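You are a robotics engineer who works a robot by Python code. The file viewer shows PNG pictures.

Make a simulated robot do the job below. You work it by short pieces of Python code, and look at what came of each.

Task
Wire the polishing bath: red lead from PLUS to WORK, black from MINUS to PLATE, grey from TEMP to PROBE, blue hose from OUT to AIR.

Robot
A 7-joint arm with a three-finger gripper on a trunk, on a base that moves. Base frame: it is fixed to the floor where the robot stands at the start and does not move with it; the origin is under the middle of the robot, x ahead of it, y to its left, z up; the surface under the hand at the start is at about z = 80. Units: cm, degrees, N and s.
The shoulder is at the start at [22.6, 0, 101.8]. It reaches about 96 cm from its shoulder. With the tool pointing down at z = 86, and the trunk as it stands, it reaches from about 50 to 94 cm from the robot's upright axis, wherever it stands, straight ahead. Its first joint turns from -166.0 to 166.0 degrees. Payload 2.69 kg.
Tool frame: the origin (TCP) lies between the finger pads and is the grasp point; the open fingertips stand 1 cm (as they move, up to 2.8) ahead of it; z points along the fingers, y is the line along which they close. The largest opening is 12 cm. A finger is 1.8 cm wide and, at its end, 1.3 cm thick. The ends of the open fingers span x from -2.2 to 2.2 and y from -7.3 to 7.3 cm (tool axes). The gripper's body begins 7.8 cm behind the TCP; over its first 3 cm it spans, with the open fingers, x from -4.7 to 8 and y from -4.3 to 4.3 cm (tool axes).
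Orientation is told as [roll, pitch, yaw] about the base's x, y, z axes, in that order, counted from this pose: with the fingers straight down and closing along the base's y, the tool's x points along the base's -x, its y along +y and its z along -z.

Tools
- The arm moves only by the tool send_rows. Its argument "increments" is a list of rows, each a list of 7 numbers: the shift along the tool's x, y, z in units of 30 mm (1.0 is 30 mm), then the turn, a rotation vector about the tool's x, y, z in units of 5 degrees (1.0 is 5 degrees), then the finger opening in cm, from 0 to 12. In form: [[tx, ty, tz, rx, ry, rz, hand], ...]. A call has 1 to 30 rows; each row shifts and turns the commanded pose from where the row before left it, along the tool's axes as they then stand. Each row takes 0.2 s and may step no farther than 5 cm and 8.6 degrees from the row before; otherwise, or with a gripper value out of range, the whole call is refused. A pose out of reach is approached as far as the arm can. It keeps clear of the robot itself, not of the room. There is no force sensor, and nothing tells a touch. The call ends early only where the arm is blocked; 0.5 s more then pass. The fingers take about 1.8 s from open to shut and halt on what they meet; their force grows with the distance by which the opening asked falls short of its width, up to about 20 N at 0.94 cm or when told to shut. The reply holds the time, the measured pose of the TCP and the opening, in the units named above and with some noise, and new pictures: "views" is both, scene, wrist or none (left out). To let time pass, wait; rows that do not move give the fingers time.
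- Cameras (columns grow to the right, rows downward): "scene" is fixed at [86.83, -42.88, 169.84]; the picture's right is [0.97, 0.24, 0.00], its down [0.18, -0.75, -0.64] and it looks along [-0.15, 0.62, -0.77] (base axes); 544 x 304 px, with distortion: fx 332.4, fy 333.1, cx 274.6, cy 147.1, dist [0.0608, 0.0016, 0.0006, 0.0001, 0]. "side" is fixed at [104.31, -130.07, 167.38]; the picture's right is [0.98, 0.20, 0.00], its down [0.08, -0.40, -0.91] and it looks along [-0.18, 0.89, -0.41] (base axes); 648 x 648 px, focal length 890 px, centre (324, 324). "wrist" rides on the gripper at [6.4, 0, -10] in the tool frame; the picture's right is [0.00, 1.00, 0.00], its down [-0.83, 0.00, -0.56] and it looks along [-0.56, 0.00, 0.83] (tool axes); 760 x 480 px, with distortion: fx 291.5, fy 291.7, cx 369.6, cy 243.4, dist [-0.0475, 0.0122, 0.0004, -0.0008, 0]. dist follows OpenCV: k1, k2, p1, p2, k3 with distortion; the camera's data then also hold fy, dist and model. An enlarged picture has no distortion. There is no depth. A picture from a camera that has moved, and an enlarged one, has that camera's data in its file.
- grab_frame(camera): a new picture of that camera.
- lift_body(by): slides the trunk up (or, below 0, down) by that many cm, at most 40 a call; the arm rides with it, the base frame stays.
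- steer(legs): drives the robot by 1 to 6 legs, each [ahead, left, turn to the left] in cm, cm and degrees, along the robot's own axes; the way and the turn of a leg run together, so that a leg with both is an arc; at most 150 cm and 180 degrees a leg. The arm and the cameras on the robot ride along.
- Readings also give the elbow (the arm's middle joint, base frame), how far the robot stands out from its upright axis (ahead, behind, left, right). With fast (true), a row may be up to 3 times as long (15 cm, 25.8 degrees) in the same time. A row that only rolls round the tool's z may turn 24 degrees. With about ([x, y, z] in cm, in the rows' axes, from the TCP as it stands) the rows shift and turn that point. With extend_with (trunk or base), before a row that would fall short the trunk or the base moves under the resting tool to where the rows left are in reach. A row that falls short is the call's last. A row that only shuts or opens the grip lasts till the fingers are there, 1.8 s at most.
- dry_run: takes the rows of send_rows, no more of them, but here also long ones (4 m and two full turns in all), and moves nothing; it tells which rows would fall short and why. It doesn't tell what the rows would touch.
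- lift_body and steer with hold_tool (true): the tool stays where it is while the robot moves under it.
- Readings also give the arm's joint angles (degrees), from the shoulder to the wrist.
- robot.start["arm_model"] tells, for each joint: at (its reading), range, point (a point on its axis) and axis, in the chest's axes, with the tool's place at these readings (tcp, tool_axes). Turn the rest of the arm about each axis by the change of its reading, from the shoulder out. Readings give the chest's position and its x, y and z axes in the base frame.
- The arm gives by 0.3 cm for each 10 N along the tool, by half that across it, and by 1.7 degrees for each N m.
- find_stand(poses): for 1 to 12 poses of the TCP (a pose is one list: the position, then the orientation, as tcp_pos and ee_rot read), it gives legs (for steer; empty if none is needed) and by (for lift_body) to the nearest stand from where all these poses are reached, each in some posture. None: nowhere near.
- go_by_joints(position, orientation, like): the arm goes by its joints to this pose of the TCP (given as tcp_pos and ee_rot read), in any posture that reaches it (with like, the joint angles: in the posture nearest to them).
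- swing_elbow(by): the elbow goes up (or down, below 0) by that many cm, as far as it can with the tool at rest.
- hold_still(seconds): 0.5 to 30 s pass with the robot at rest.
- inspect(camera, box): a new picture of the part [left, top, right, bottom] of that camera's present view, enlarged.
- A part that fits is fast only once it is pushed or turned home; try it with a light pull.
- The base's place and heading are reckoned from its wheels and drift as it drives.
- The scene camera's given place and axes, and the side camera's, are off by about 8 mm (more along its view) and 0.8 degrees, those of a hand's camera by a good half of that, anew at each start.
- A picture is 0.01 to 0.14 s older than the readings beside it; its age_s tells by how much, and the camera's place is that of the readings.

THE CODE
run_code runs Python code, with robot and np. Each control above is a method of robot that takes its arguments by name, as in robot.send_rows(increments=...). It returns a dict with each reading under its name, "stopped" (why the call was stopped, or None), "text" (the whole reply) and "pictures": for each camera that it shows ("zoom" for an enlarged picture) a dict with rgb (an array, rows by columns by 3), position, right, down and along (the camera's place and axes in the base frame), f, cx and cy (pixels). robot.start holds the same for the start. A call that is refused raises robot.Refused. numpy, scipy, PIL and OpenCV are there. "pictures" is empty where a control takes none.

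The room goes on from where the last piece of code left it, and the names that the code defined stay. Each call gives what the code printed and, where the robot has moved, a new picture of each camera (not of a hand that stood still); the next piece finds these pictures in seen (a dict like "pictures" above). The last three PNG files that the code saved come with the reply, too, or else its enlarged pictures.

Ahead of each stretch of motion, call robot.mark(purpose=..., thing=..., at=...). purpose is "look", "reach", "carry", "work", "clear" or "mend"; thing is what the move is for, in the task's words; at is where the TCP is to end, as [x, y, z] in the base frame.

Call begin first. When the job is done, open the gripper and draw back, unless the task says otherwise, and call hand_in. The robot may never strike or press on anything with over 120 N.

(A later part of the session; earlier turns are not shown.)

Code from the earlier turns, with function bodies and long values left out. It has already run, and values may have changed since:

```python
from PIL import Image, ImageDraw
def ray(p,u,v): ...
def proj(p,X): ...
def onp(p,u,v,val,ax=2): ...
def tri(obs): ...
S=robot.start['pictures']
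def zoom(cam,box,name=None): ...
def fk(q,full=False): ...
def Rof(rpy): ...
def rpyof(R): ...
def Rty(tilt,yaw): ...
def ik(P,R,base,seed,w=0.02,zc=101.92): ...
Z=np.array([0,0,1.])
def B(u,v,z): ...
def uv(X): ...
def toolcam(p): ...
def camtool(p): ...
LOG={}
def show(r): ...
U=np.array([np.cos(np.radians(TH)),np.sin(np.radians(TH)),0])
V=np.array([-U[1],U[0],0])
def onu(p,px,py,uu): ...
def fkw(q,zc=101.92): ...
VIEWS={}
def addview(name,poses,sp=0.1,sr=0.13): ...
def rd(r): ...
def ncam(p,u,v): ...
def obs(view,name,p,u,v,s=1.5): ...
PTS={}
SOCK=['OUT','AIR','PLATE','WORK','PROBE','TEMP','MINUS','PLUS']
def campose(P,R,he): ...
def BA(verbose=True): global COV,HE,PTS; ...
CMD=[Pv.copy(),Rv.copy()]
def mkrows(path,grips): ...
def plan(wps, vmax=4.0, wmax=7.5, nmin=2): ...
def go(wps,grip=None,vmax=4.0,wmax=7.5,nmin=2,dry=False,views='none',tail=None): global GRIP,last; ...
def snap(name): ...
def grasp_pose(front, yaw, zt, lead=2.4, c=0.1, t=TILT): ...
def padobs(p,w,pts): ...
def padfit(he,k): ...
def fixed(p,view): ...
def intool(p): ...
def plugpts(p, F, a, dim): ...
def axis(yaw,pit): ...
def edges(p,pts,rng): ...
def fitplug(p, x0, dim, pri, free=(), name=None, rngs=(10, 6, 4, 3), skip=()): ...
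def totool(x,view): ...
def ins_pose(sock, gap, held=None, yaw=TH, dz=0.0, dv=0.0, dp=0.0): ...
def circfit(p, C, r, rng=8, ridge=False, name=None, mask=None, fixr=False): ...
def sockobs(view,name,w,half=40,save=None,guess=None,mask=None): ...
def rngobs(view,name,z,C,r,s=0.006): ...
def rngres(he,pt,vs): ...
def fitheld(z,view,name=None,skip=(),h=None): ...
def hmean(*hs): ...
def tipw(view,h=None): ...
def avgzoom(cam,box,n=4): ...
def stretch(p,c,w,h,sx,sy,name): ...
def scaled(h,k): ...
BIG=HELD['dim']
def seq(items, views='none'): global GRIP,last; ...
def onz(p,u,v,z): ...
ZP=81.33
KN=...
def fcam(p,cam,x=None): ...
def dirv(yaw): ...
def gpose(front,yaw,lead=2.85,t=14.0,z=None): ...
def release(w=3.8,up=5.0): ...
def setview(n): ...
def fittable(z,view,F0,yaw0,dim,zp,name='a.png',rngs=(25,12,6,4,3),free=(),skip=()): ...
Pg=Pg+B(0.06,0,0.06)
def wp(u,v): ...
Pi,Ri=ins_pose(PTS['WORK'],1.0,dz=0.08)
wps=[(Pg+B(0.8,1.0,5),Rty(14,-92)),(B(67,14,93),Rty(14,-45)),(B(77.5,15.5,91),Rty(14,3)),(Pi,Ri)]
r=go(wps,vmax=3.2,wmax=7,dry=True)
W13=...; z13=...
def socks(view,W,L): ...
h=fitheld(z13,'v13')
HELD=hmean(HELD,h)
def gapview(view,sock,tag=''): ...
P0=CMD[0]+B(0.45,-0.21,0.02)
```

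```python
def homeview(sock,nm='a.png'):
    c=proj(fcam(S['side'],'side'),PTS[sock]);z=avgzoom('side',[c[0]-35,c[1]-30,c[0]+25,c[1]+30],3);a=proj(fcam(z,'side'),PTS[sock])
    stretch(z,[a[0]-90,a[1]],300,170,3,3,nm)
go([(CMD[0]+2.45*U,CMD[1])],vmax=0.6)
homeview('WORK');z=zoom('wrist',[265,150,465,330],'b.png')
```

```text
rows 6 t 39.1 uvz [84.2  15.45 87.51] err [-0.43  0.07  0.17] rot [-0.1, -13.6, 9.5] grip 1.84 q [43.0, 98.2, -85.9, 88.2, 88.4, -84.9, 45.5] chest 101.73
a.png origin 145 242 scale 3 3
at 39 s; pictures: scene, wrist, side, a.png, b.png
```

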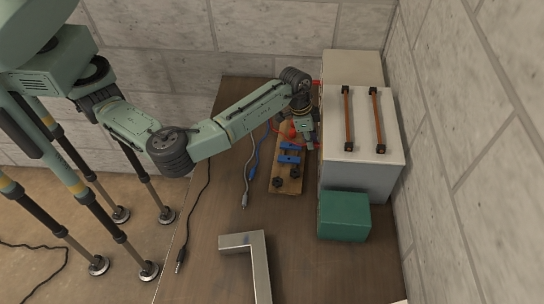

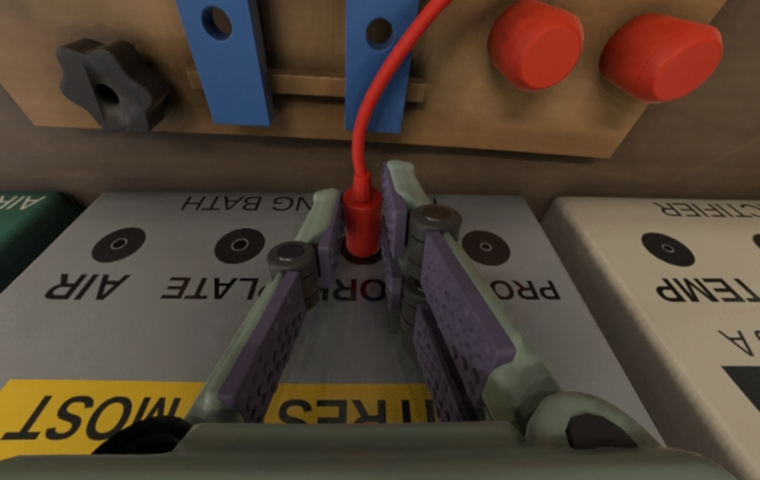

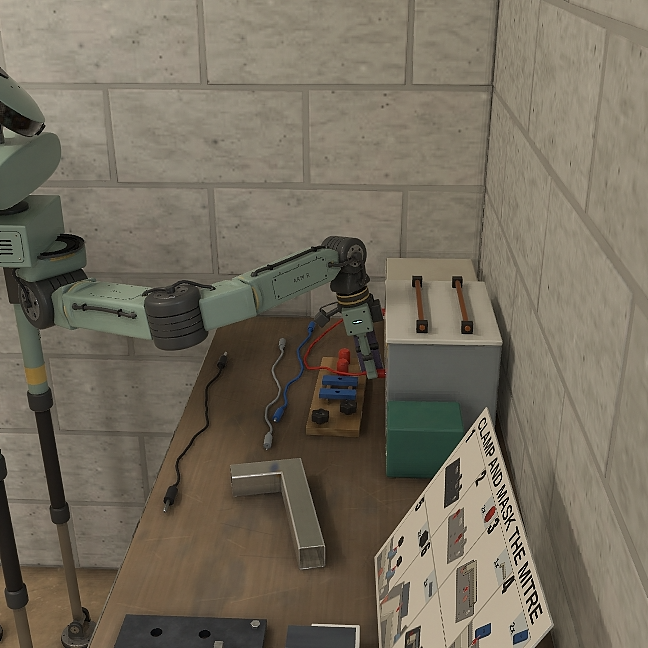

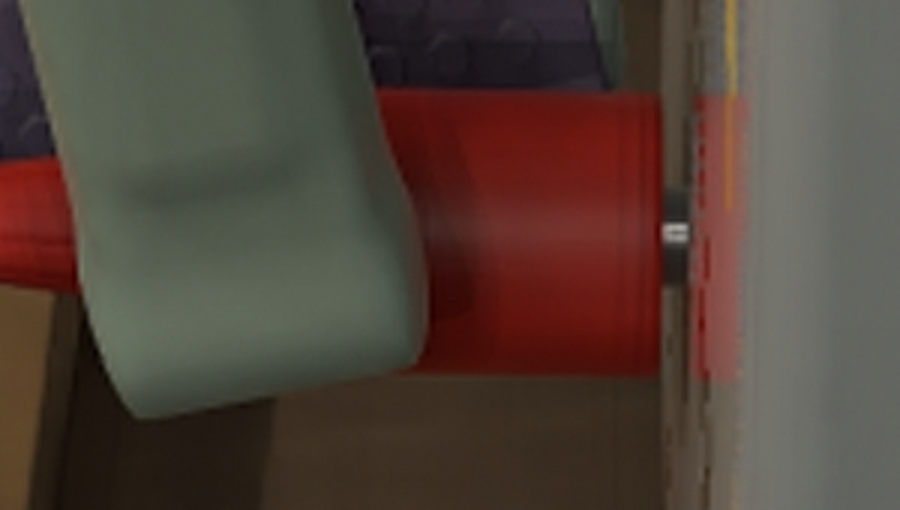

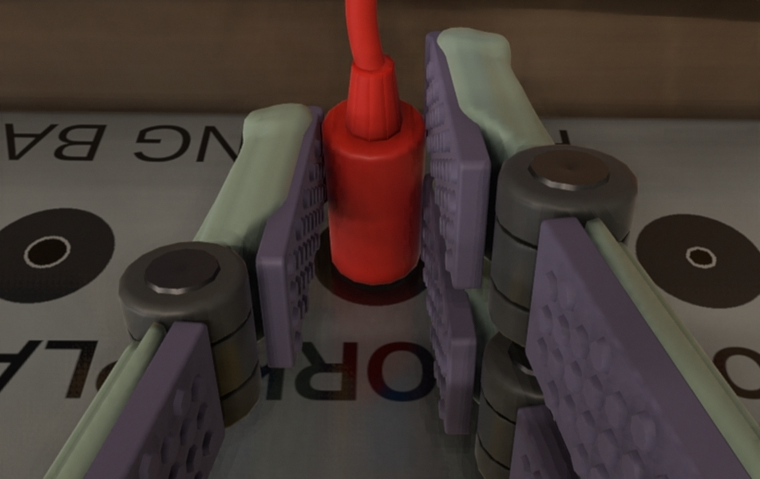

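```python
go([(CMD[0]+0.2*U-0.05*Z,CMD[1])],vmax=0.6)
homeview('WORK');z=zoom('wrist',[265,150,465,330],'b.png');zs=zoom('side',[320,280,428,388],'c.png')
```

```text
rows 2 t 39.8 uvz [84.22 15.43 87.49] err [-0.61  0.06  0.2 ] rot [-0.1, -13.5, 9.5] grip 1.84 q [42.7, 98.2, -85.9, 87.7, 88.3, -84.9, 45.3] chest 101.73
a.png origin 145 242 scale 3 3
at 40 s; pictures: scene, wrist, side, a.png, b.png, c.png
```

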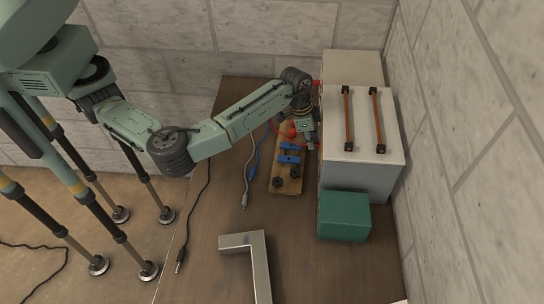

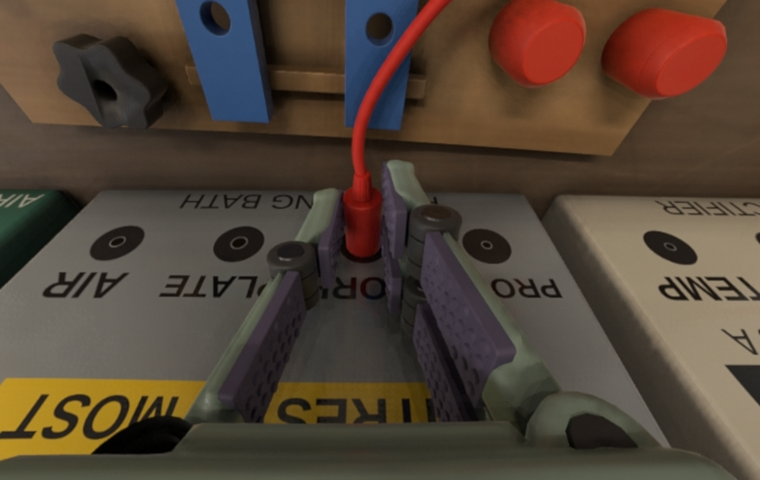

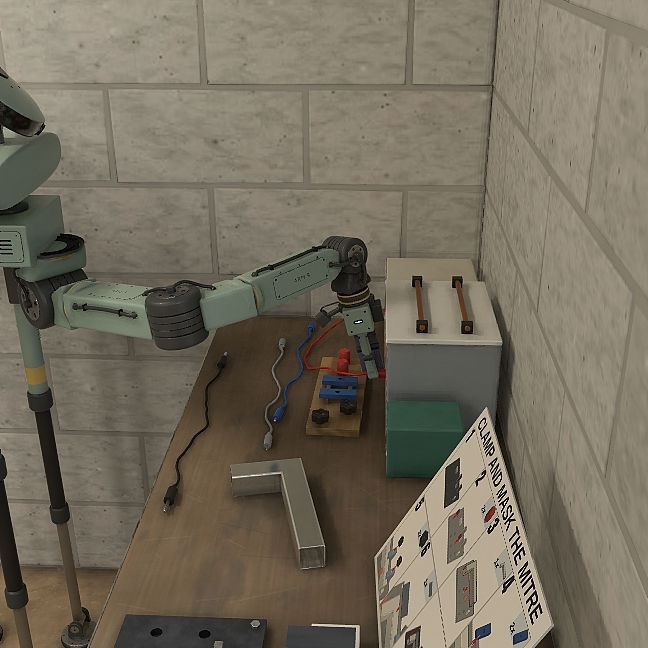

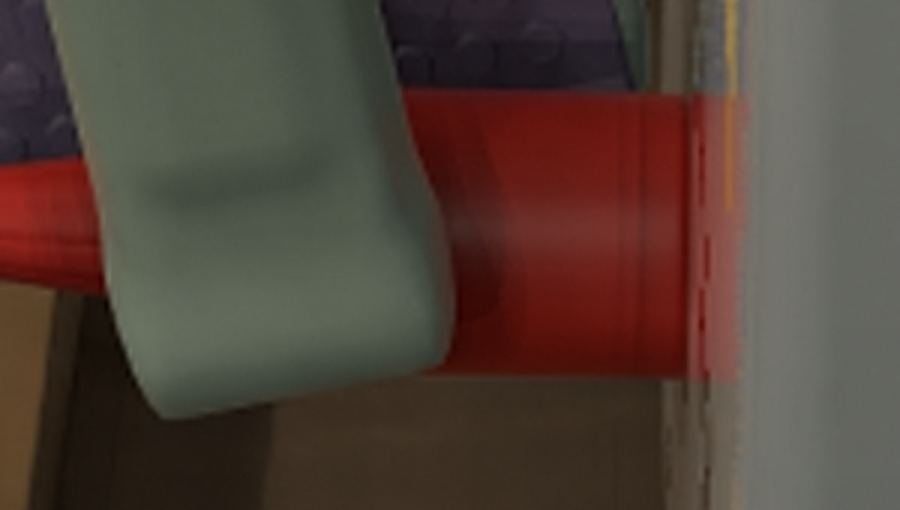

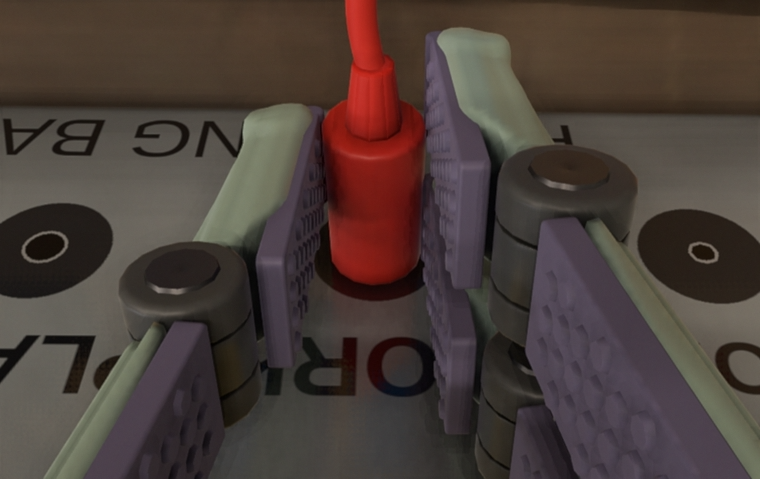

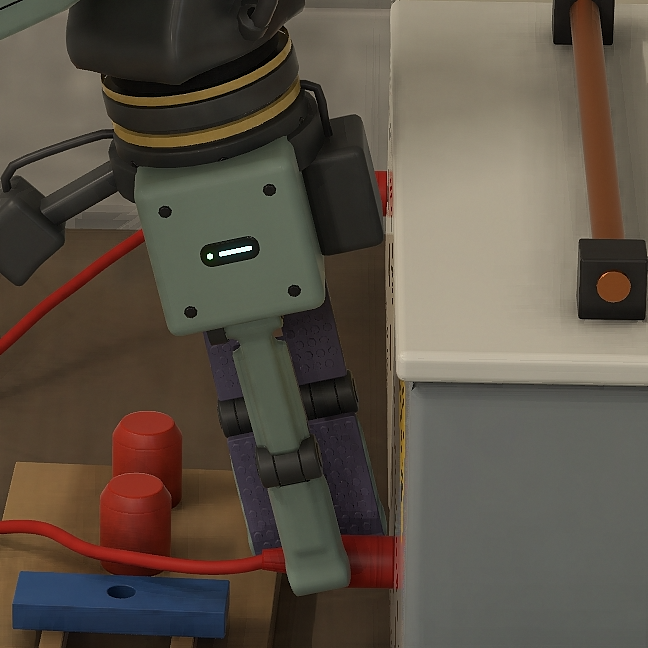

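```python
def pull_release(thing,w,back=0.55,opening=4.2,up=5.0):
    P,R=CMD[0].copy(),CMD[1].copy()
    robot.mark(purpose='work',thing=thing,at=(P-(back+.4)*U).round(1).tolist())
    seq([(P-back*.8*U,R,w),(P-back*U,R,w),(P-(back+.2)*U,R,w),(P-(back+.4)*U,R,w)])
def draw_up(thing,opening=4.2,up=5.0):
    P1,R=CMD[0].copy(),CMD[1].copy()
    robot.mark(purpose='clear',thing=thing,at=(P1-up*R[:,2]).round(1).tolist())
    seq([(P1,R,opening),(P1,R,opening),(P1-0.6*R[:,2],R,opening),(P1-2.5*R[:,2],R,opening),(P1-up*R[:,2]-0.5*U,R,opening)])
pull_release('red lead',1.68)
homeview('WORK')
```

```text
rows 4 t 41.0 uvz [83.92 15.44 87.45] err [0.04 0.07 0.16] rot [0.0, -14.4, 9.4] grip 1.84 chest 101.76
a.png origin 145 242 scale 3 3
at 41 s; pictures: scene, wrist, side, a.png
```

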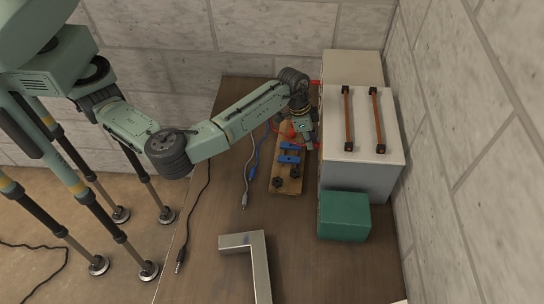

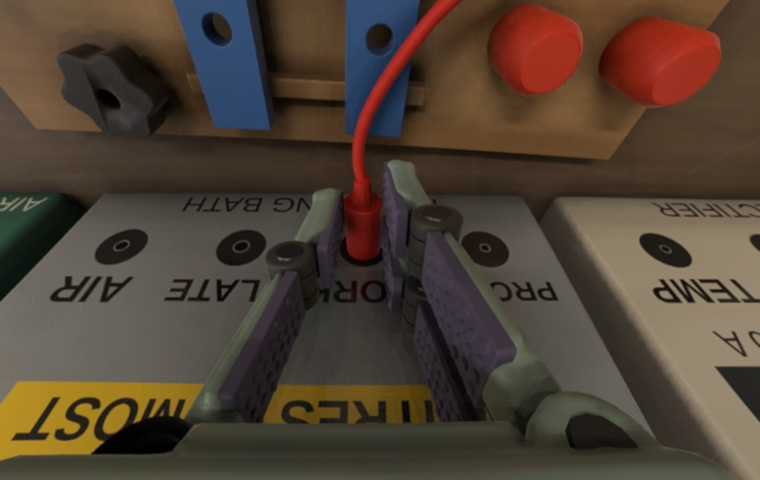

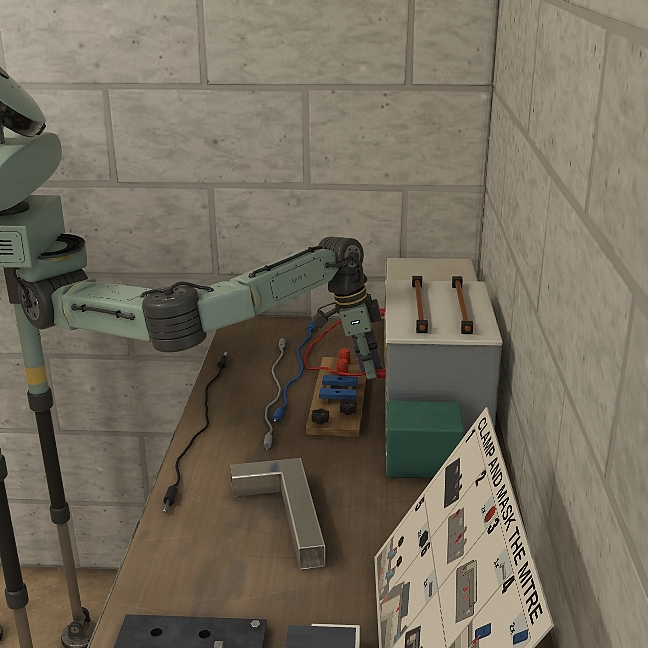

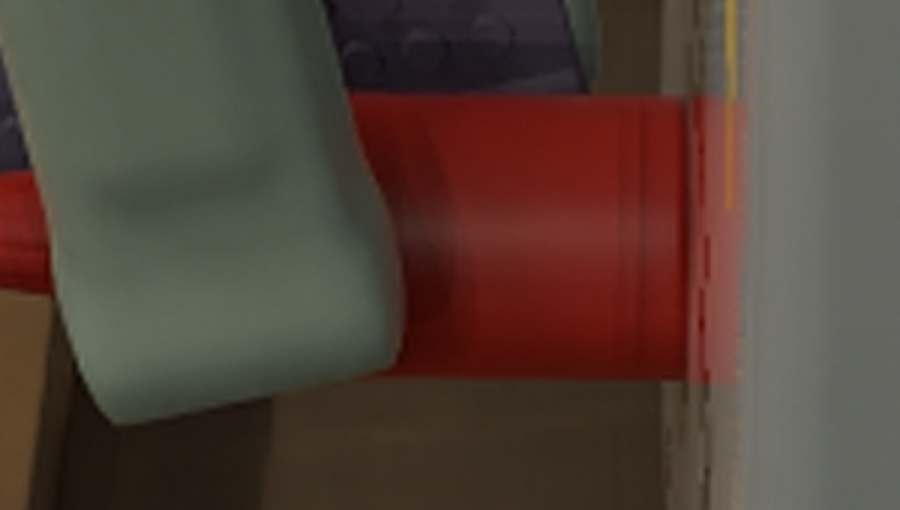

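```python
yaw=98.0;Fr=KN['bF']-2.93*dirv(yaw)
Pg,Rg=gpose(Fr,yaw);Ppre=Pg-4*Rg[:,2];print(uv(Pg))
draw_up('red lead')
robot.mark(purpose='reach',thing='black lead',at=Pg.round(1).tolist())
wps=[(B(73,18,95),Rty(14,30)),(B(57,24,93),Rty(14,85)),(Ppre,Rg)]
r=go(wps,grip=4.6,dry=True)
if 'every row' in r['text']:
    go(wps,grip=4.6)
    W14=snap('v14');setview('v14');z14=zoom('wrist',[265,120,465,260])
    x,_=fittable(z14,'v14',Fr,yaw,BIG,ZP)
```

```text
[52.34 26.44 83.22]
rows 5 t 43.3 uvz [82.2  15.59 92.26] err [0.03 0.23 0.11] rot [-0.2, -14.1, 9.3] grip 4.2 chest 101.95
14 every row is in reach
rows 14 t 46.6 uvz [52.1  25.61 87.15] err [-0.22  0.13  0.05] rot [0.1, -14.0, 97.9] grip 4.61 q [56.7, 87.6, -72.6, 140.3, 103.1, -89.0, -4.1] chest 101.7
front [52.25 29.27 81.09] yaw,pitch [97.52  0.95] rms 0.68 {'r': 0.874, 'L': 3.096, 'rp': 0.301, 'Lp': 2.976, 'vis': 1.172}
at 47 s; pictures: scene, wrist, side, a.png
```

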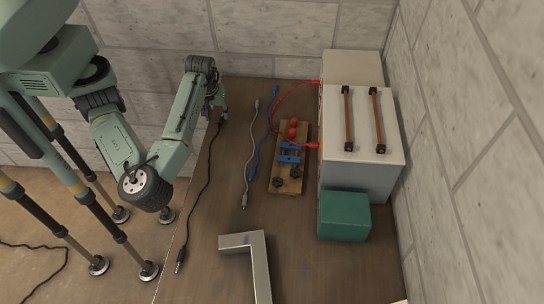

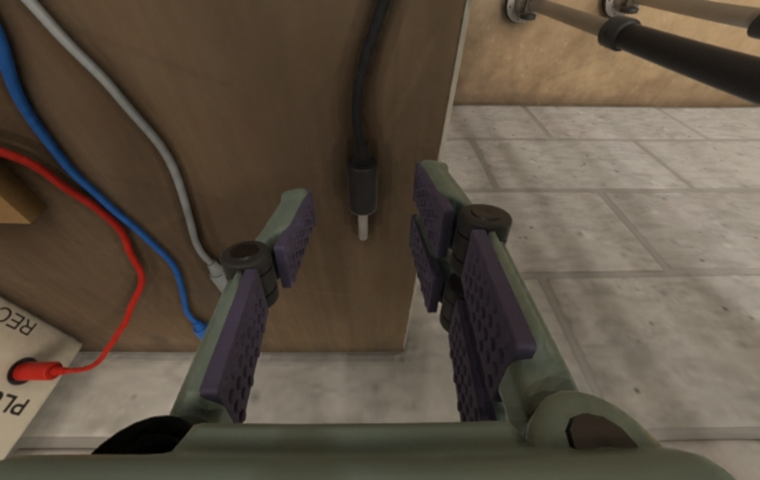

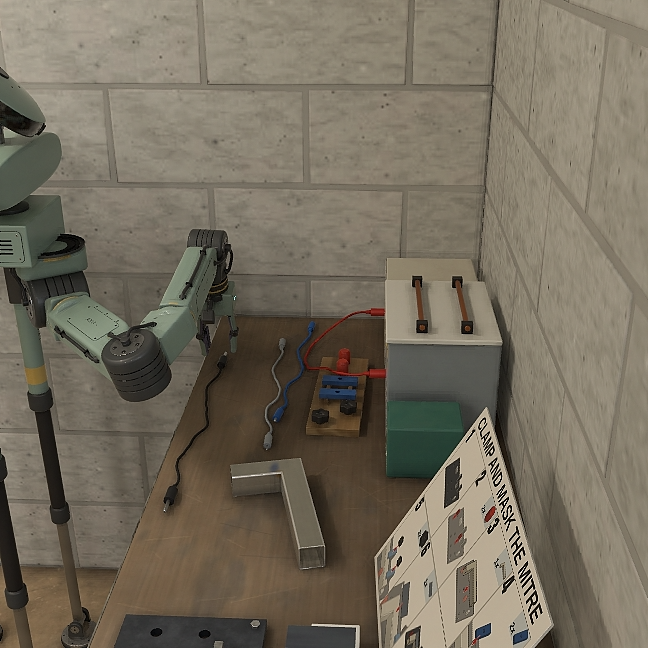

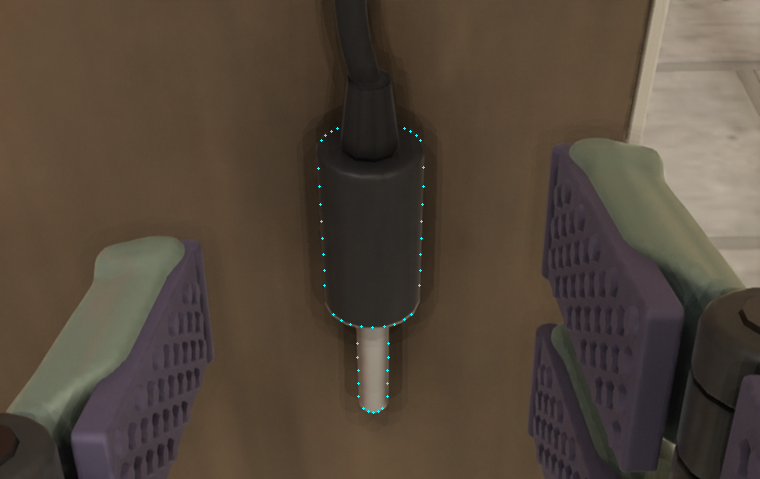

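```python
x2,d,e,sd=fitplug(fixed(z14,'v14'),x,BIG,lambda x:[x[4]/.1,(x[2]-ZP)/.01]);print(uv(x2[:3]),x2[3:],e)
off=VIEWS['v14']['P']-CMD[0];print(uv(off))
Pg,Rg=gpose((x[:3]+x2[:3])/2,97.8,lead=2.88);Pg=Pg-0.7*off*[1,1,0]+0.03*Z
robot.mark(purpose='reach',thing='black lead',at=Pg.round(1).tolist())
go([(Pg,Rg)],grip=3.4,vmax=1.5,tail=[0.0])
W15=snap('v15');setview('v15');z15=zoom('wrist',[265,150,465,310])
x,_=fittable(z15,'v15',x2[:3],x2[3],BIG,ZP,rngs=(15,8,4,3))
F,a=totool(x,'v15');HELD=dict(F=F,a=a,dim=BIG);print(F,np.degrees(np.arctan2(a[2],-a[0])),'lead',F@a)
```

```text
[52.25 29.07 81.33] [97.62 -0.  ] 0.7712937841105553
[-0.21  0.08  0.  ]
rows 6 t 48.7 uvz [52.23 26.13 83.24] err [-0.11 -0.11 -0.01] rot [0.1, -14.0, 97.4] grip 1.8 q [56.6, 85.1, -79.5, 141.2, 96.2, -86.5, -3.6] chest 101.75
front [52.33 28.45 81.76] yaw,pitch [97.79 -0.6 ] rms 1.09 {'r': 0.874, 'L': 3.096, 'rp': 0.301, 'Lp': 2.976, 'vis': 1.172}
[-1.85  0.01  2.02] 14.45861033949302 lead 2.2958592789062178
at 49 s; pictures: scene, wrist, side, a.png
```

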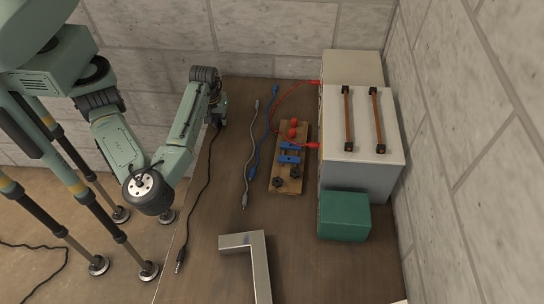

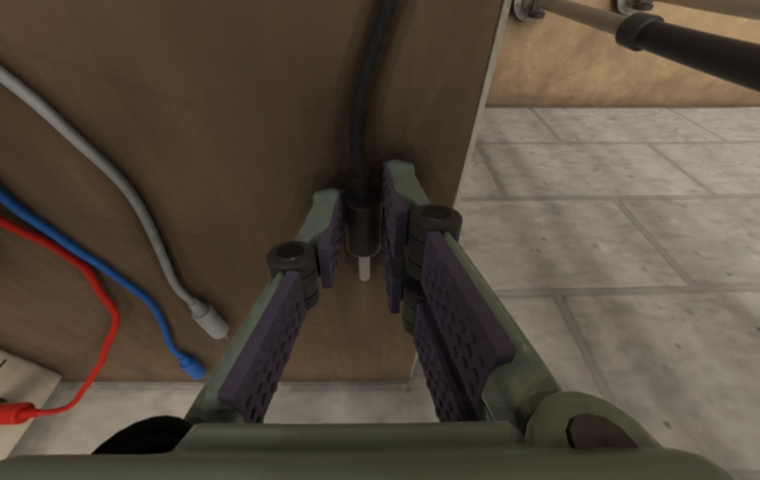

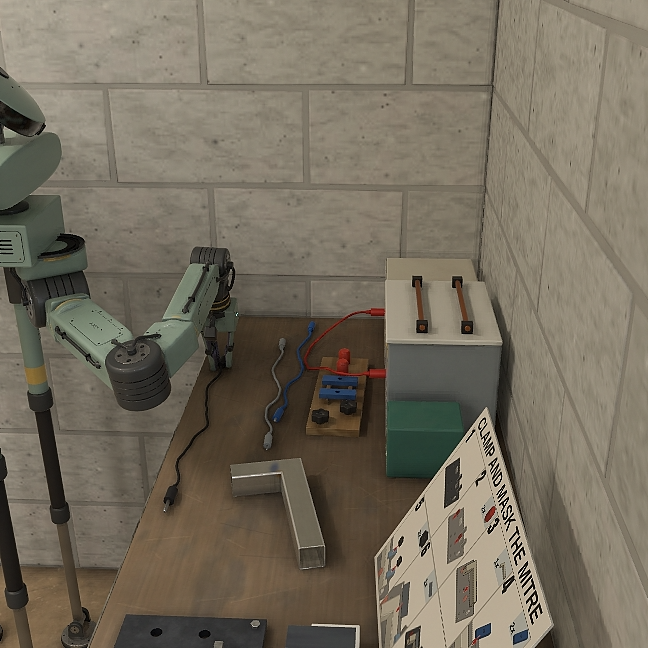

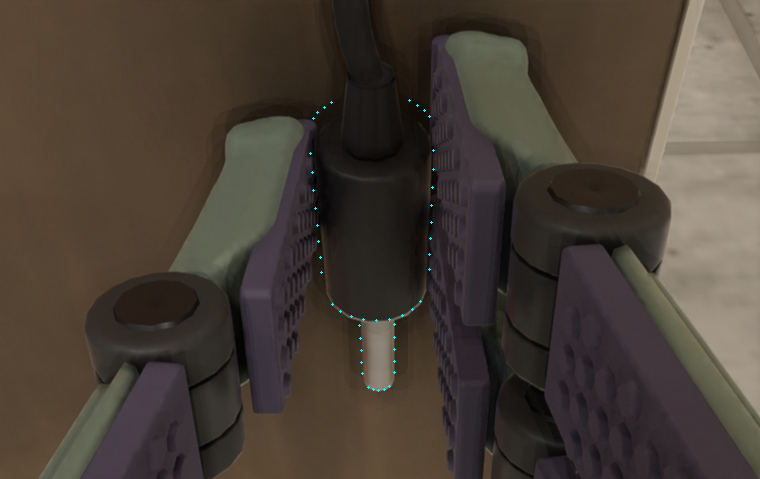

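```python
x,d,e,sd=fitplug(fixed(z15,'v15'),x2,BIG,lambda x:[x[4]/.1,(x[2]-81.3)/.01,(x[3]-97.5)/.3],skip=('side','rear'),rngs=(15,8,4,3))
F,a=totool(x,'v15');HELD=dict(F=F,a=a,dim=BIG);print(F,np.degrees(np.arctan2(a[2],-a[0])),'lead',F@a,e)
Pi,Ri=ins_pose(PTS['MINUS'],1.1,dz=0.05);print(uv(Pi),rpyof(Ri))
wps=[(Pg+B(0.3,1.0,5),Rty(14,95)),(B(60,35,94.5),Rty(14,62)),(B(74,39.5,92),Rty(14,18)),(Pi,Ri)]
robot.mark(purpose='carry',thing='black lead',at=Pi.round(1).tolist())
r=go(wps,vmax=3.2,wmax=7,dry=True)
if 'every row' in r['text']:
    go(wps,vmax=3.2,wmax=7)
    W16=snap('v16');setview('v16');z16=zoom('wrist',[265,150,465,330],'c.png')
    gapview('v16','MINUS')
```

```text
[-2.32  0.01  2.61] 13.843681029471291 lead 2.876436674790455 0.6382290181279597
[80.61 39.7  87.29] [  0.   -13.84   9.03]
17 every row is in reach
rows 17 t 52.6 uvz [80.84 39.79 87.25] err [ 0.23  0.09 -0.04] rot [-0.1, -14.2, 9.0] grip 1.8 q [14.9, 103.1, -92.9, 81.7, 90.4, -83.6, 67.3] chest 101.77
scene pred tip [498.03 266.5 ] sock [635.63 281.35] px/cm u [168.44   4.11] z [ 15.8  -64.19] v [ -0.38 -55.56]
side pred tip [396.91 280.46] sock [634.99 302.08] px/cm u [288.09   2.29] z [   6.59 -131.49] v [ -3.47 -58.41]
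at 53 s; pictures: scene, wrist, side, c.png, a.png, b.png
```

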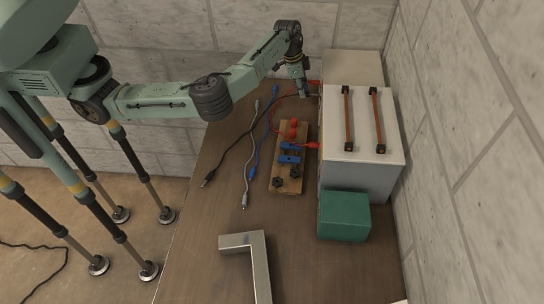

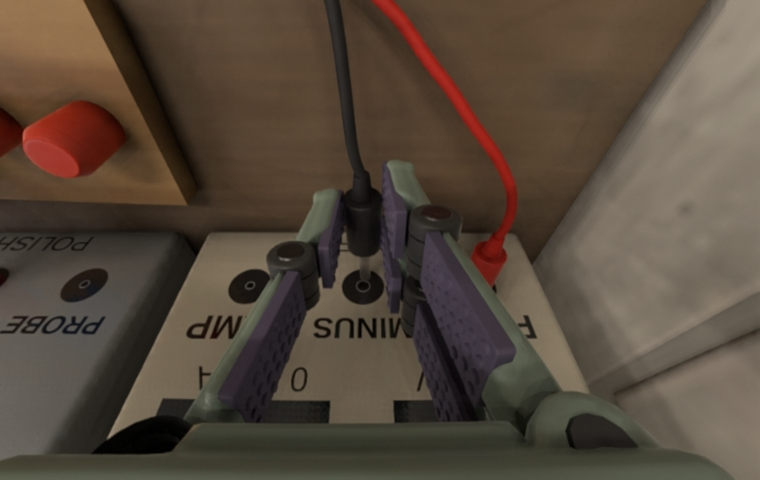

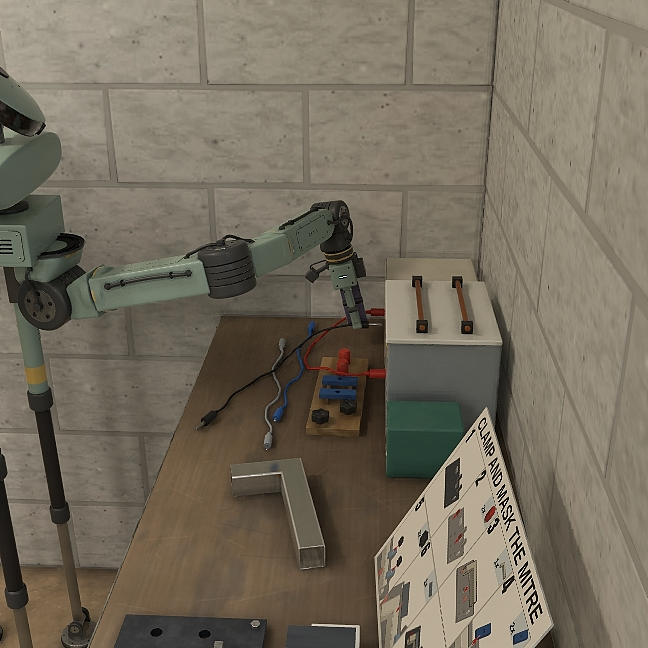

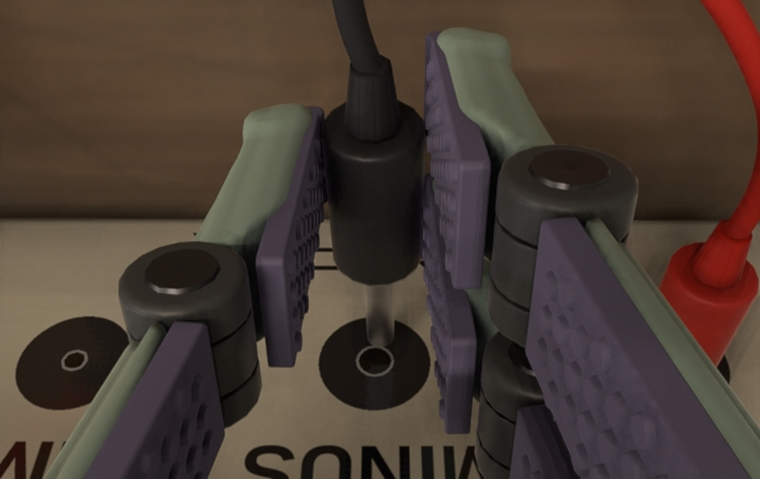

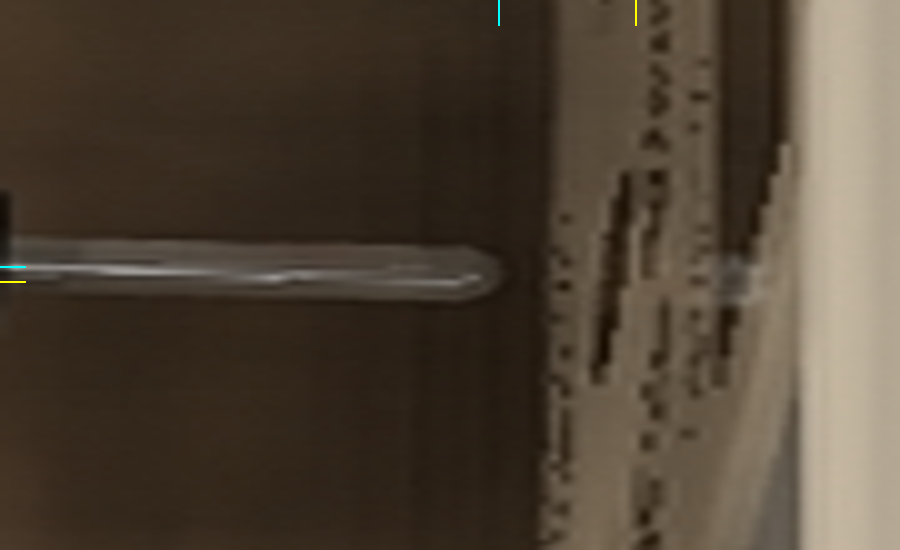

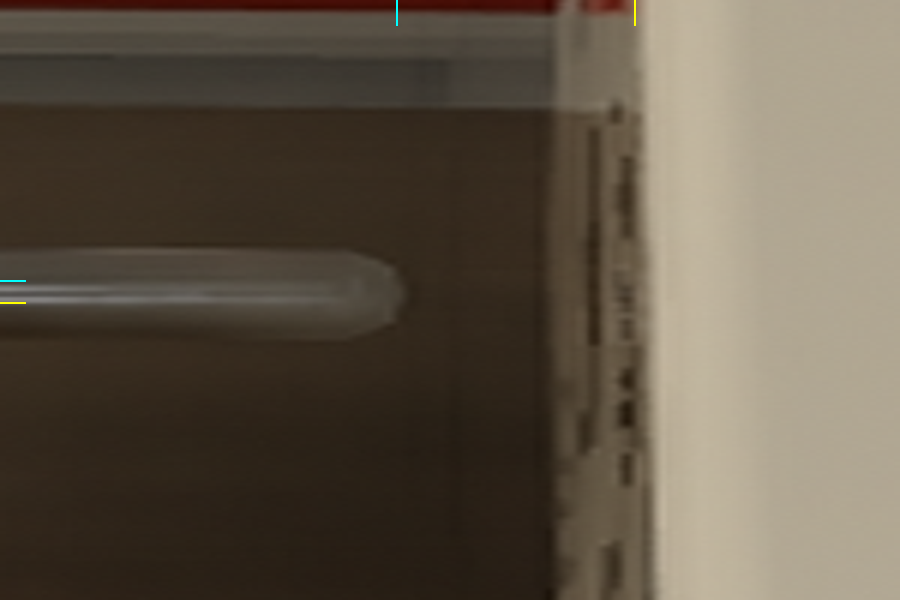

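```python
def local(view,sock,guess,gap,z,skip=('side','rear'),fit=True):
    global HELD
    zz=zoom('wrist',[guess[0]-63,guess[1]-50,guess[0]+64,guess[1]+30],'a.png');p=fixed(zz,view);m=lambda a:(a<232)|(a>312)
    C=onu(fixed(LOG[view]['pic'],view),*guess,87.4);C,r,e=circfit(p,C,1.28,rng=25,mask=m);C,r,e=circfit(p,C,r,rng=6,mask=m)
    c=p['position'];C=c+(C-c)*1.292/r
    h=fitheld(z,view,skip=skip) if fit else HELD;d=h['dim']
    Q=VIEWS[view]['Pf']+VIEWS[view]['Rf']@(h['F']+h['a']*(d['Lp']-d['rp']))
    Q2=c+(Q-c)*((C@U-gap-d['rp']-c@U)/((Q-c)@U))
    print('socket',uv(C),'| by models: gap',round((C-Q)@U-d['rp'],2),'dv,dz',uv(Q-C)[1:],'| by given gap: dv,dz',uv(Q2-C)[1:])
    im=Image.fromarray(zz['rgb']);dr=ImageDraw.Draw(im)
    for X in (Q,C): a=proj(p,X);dr.ellipse([a[0]-2,a[1]-2,a[0]+2,a[1]+2],fill='cyan')
    im.save('a.png');return uv(Q2-C)
o=local('v16','MINUS',(363,286),0.66,z16)
```

```text
plug front [83.78 39.79 85.32] yaw,pitch [9.73 1.71] tip [86.75 39.83 85.41] rms 0.86 | tool F [-2.33  0.02  2.65] tilt 12.43 tip [-5.24  0.05  3.3 ]
socket [87.54 39.68 85.38] | by models: gap 0.78 dv,dz [0.14 0.02] | by given gap: dv,dz [ 0.14 -0.07]
at 53 s; pictures: a.png
```

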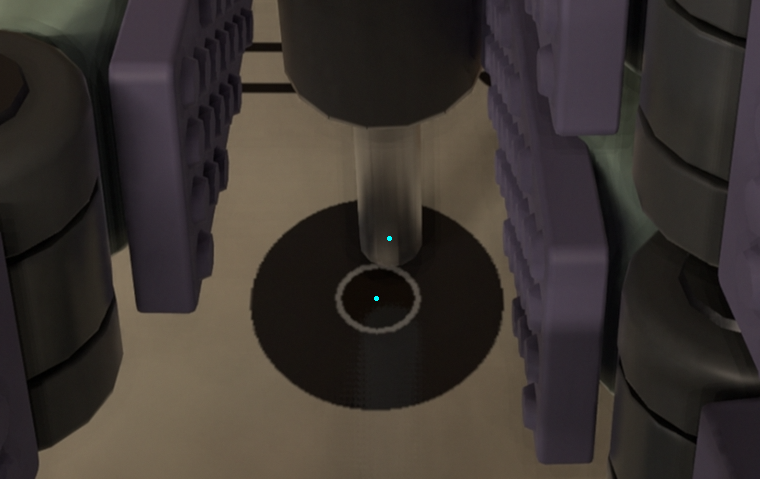

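```python
def feed(thing,o,gap,Lp,first):
    global PHOME
    P0=CMD[0]+B(gap*.5,-o[1],-o[2]);PHOME=P0+(gap*.5+Lp)*U
    robot.mark(purpose='work',thing=thing,at=PHOME.round(1).tolist())
    go([(P0,CMD[1]),(P0+gap*.5*U,CMD[1]),(P0+(gap*.5+first)*U,CMD[1])],vmax=0.5)
    return zoom('wrist',[265,150,465,330],'a.png')
z=feed('black lead',o,0.66,2.98,0.8)
```

```text
rows 5 t 54.5 uvz [82.13 39.58 87.4 ] err [0.07 0.02 0.05] rot [0.0, -14.1, 9.3] grip 1.8 q [14.4, 102.6, -92.7, 79.1, 90.2, -83.7, 64.9] chest 101.77
at 55 s; pictures: scene, wrist, side, a.png
```

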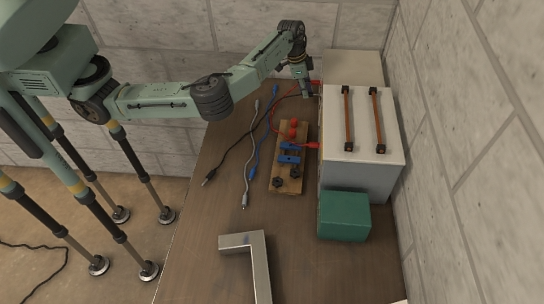

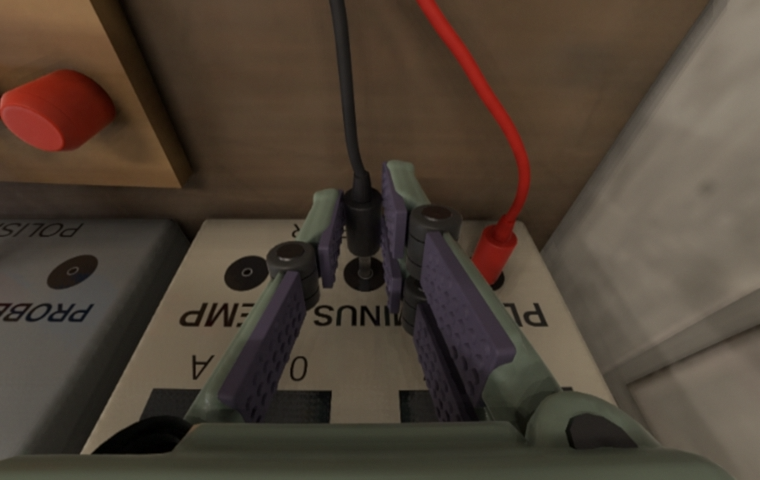

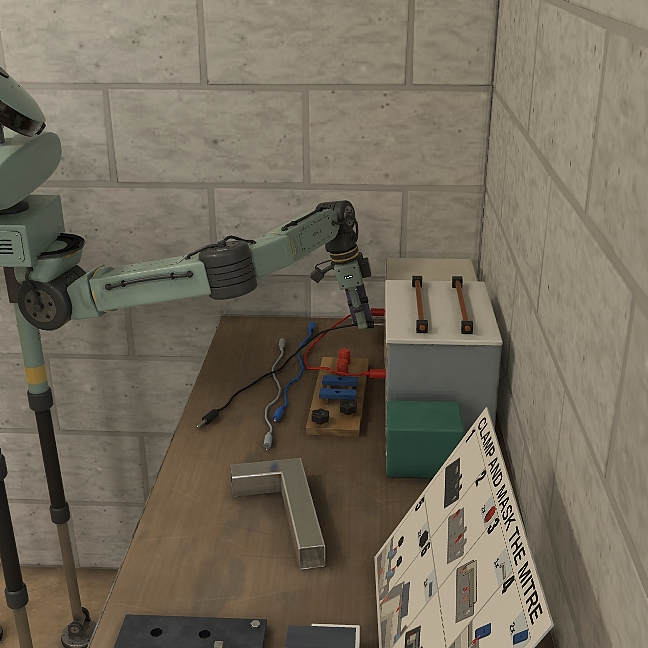

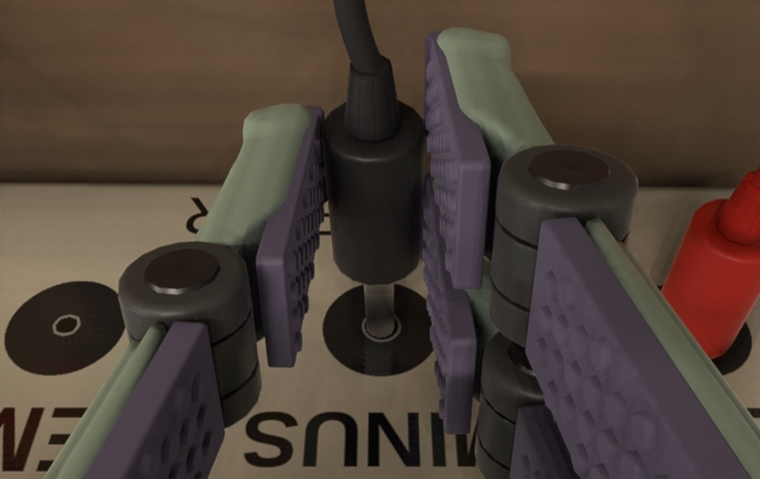

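```python
go([(PHOME+0.55*U-0.05*Z,CMD[1])],vmax=0.6)
homeview('MINUS');z=zoom('wrist',[265,150,465,330],'b.png')
```

```text
rows 7 t 56.2 uvz [84.35 39.58 87.47] err [-0.45  0.02  0.17] rot [0.1, -13.3, 9.1] grip 1.8 q [11.6, 101.4, -92.5, 71.5, 90.2, -84.6, 60.2] chest 101.77
a.png origin 143 249 scale 3 3
at 56 s; pictures: scene, wrist, side, a.png, b.png
```

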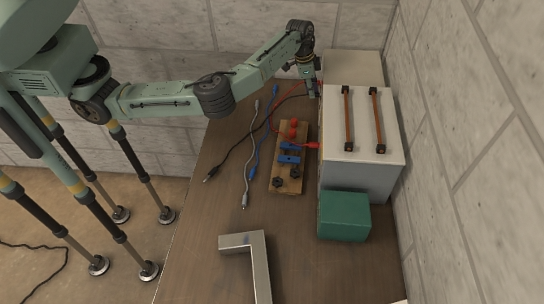

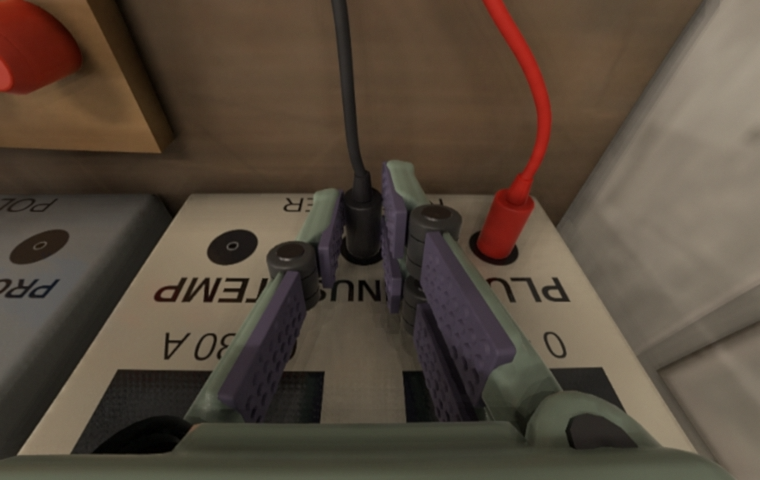

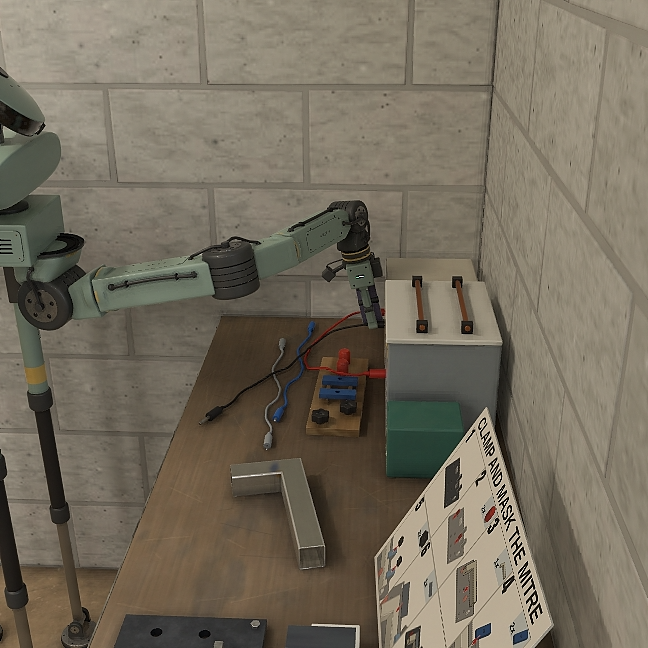

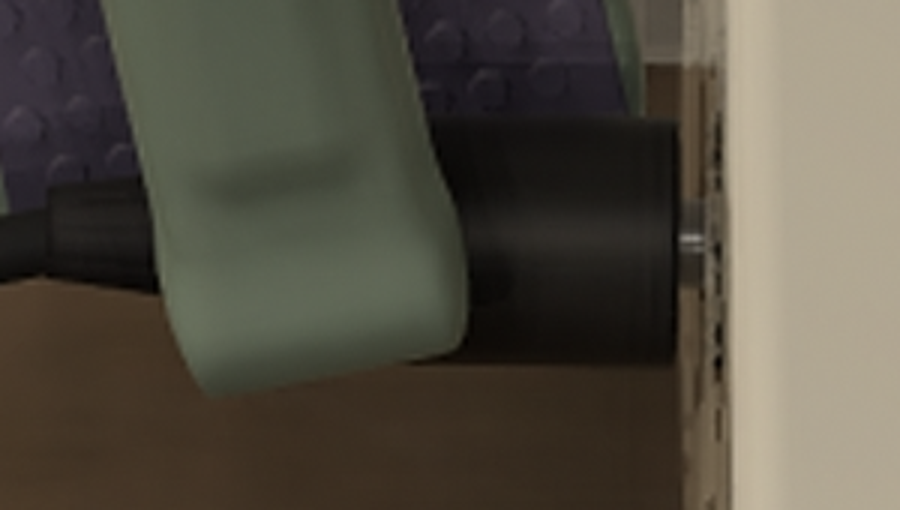

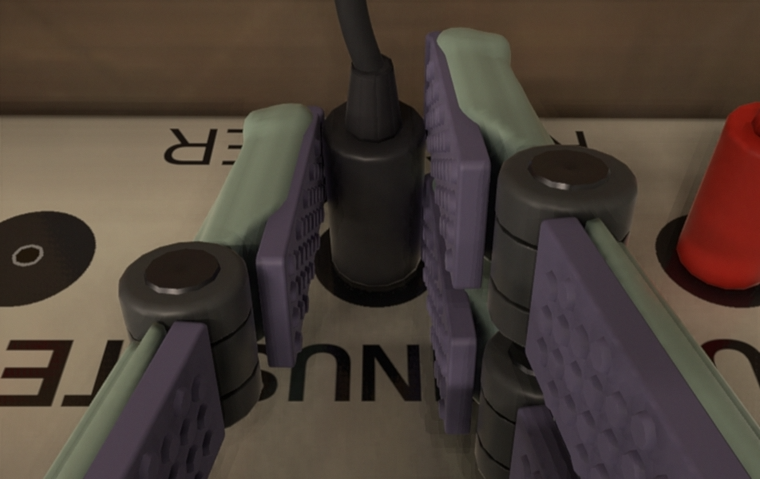

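```python
go([(CMD[0]+0.3*U-0.03*Z,CMD[1])],vmax=0.6)
homeview('MINUS');z=zoom('wrist',[265,150,565,340],'b.png')
```

```text
rows 3 t 56.9 uvz [84.56 39.68 87.4 ] err [-0.54  0.12  0.13] rot [0.1, -13.4, 9.1] grip 1.8 q [11.5, 101.3, -92.5, 71.2, 90.1, -84.5, 60.0] chest 101.9
a.png origin 143 249 scale 3 3
at 57 s; pictures: scene, wrist, side, a.png, b.png
```

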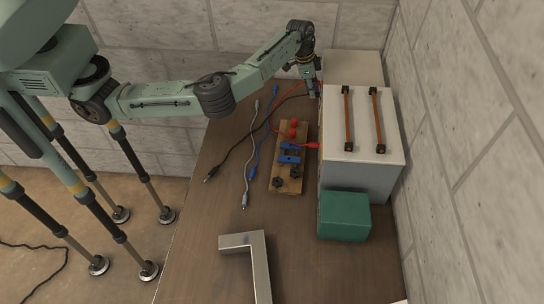

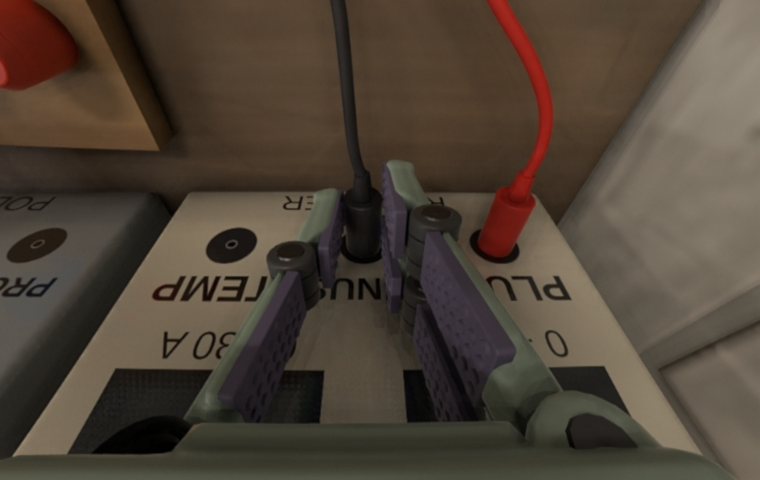

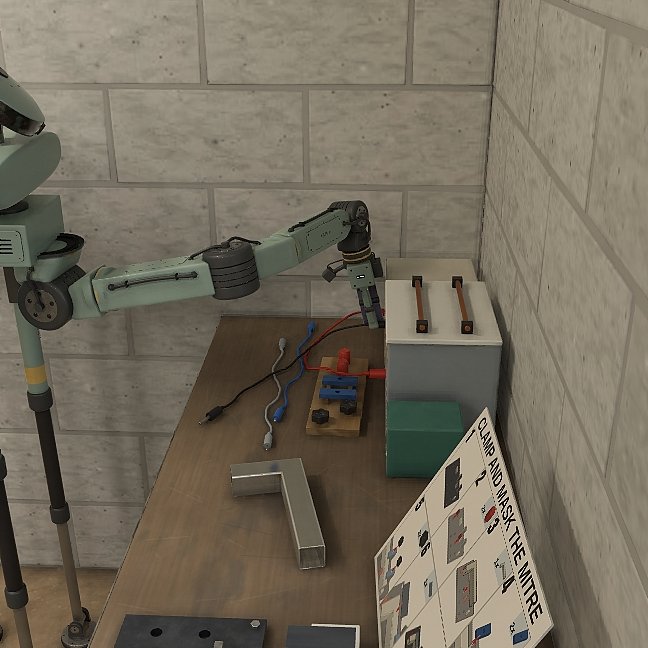

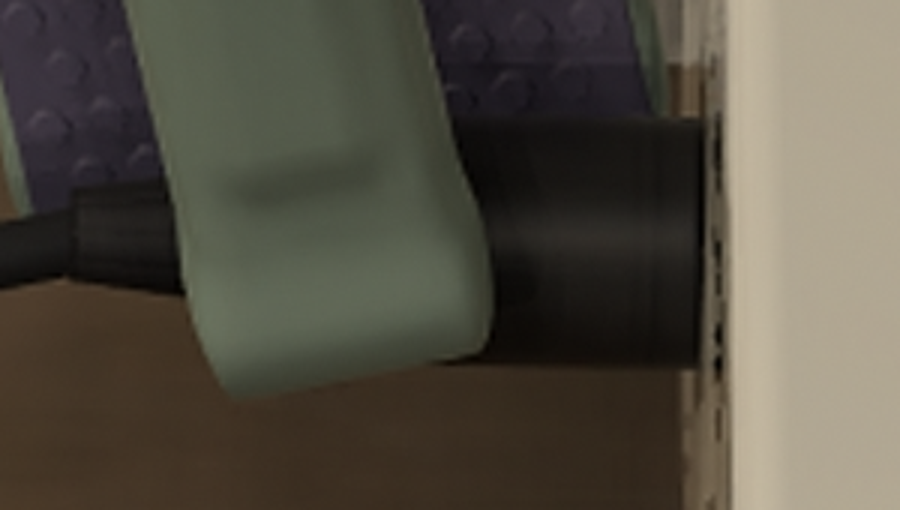

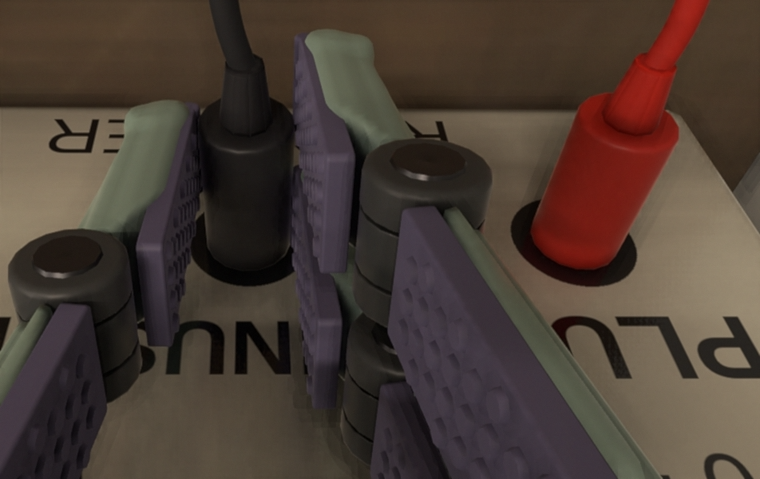

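```python
pull_release('black lead',1.65,back=0.62)
homeview('MINUS','b.png')
P,R=CMD[0].copy(),CMD[1].copy();print(uv(P))
Pp=B(84.4,46.52,87.28)
robot.mark(purpose='clear',thing='black lead',at=(P-3.4*R[:,2]).round(1).tolist())
seq([(P,R,3.8),(P,R,3.8),(P-0.8*R[:,2],R,3.8),(P-2.6*R[:,2],R,3.8)])
robot.mark(purpose='mend',thing='red lead',at=Pp.round(1).tolist())
go([(P-3.8*R[:,2]+1.8*V,R),(Pp-3.6*R[:,2]-1.0*V,R),(Pp-2.0*R[:,2],R),(Pp,R)],vmax=2.0)
z=zoom('wrist',[265,150,465,330],'a.png')
```

```text
rows 4 t 58.0 uvz [84.17 39.49 87.42] err [ 0.1  -0.07  0.15] rot [0.5, -14.0, 9.2] grip 1.8 chest 101.6
b.png origin 143 249 scale 3 3
[84.08 39.56 87.27]
rows 4 t 60.1 uvz [83.38 39.49 89.83] err [-0.07 -0.07  0.03] rot [-0.1, -14.1, 8.9] grip 3.81 chest 101.61
rows 7 t 61.9 uvz [84.39 46.52 87.27] err [-0.01  0.   -0.01] rot [-0.2, -14.0, 8.9] grip 3.81 q [0.8, 100.8, -94.4, 62.1, 89.2, -84.7, 61.8] chest 102.03
at 62 s; pictures: scene, wrist, side, b.png, a.png
```

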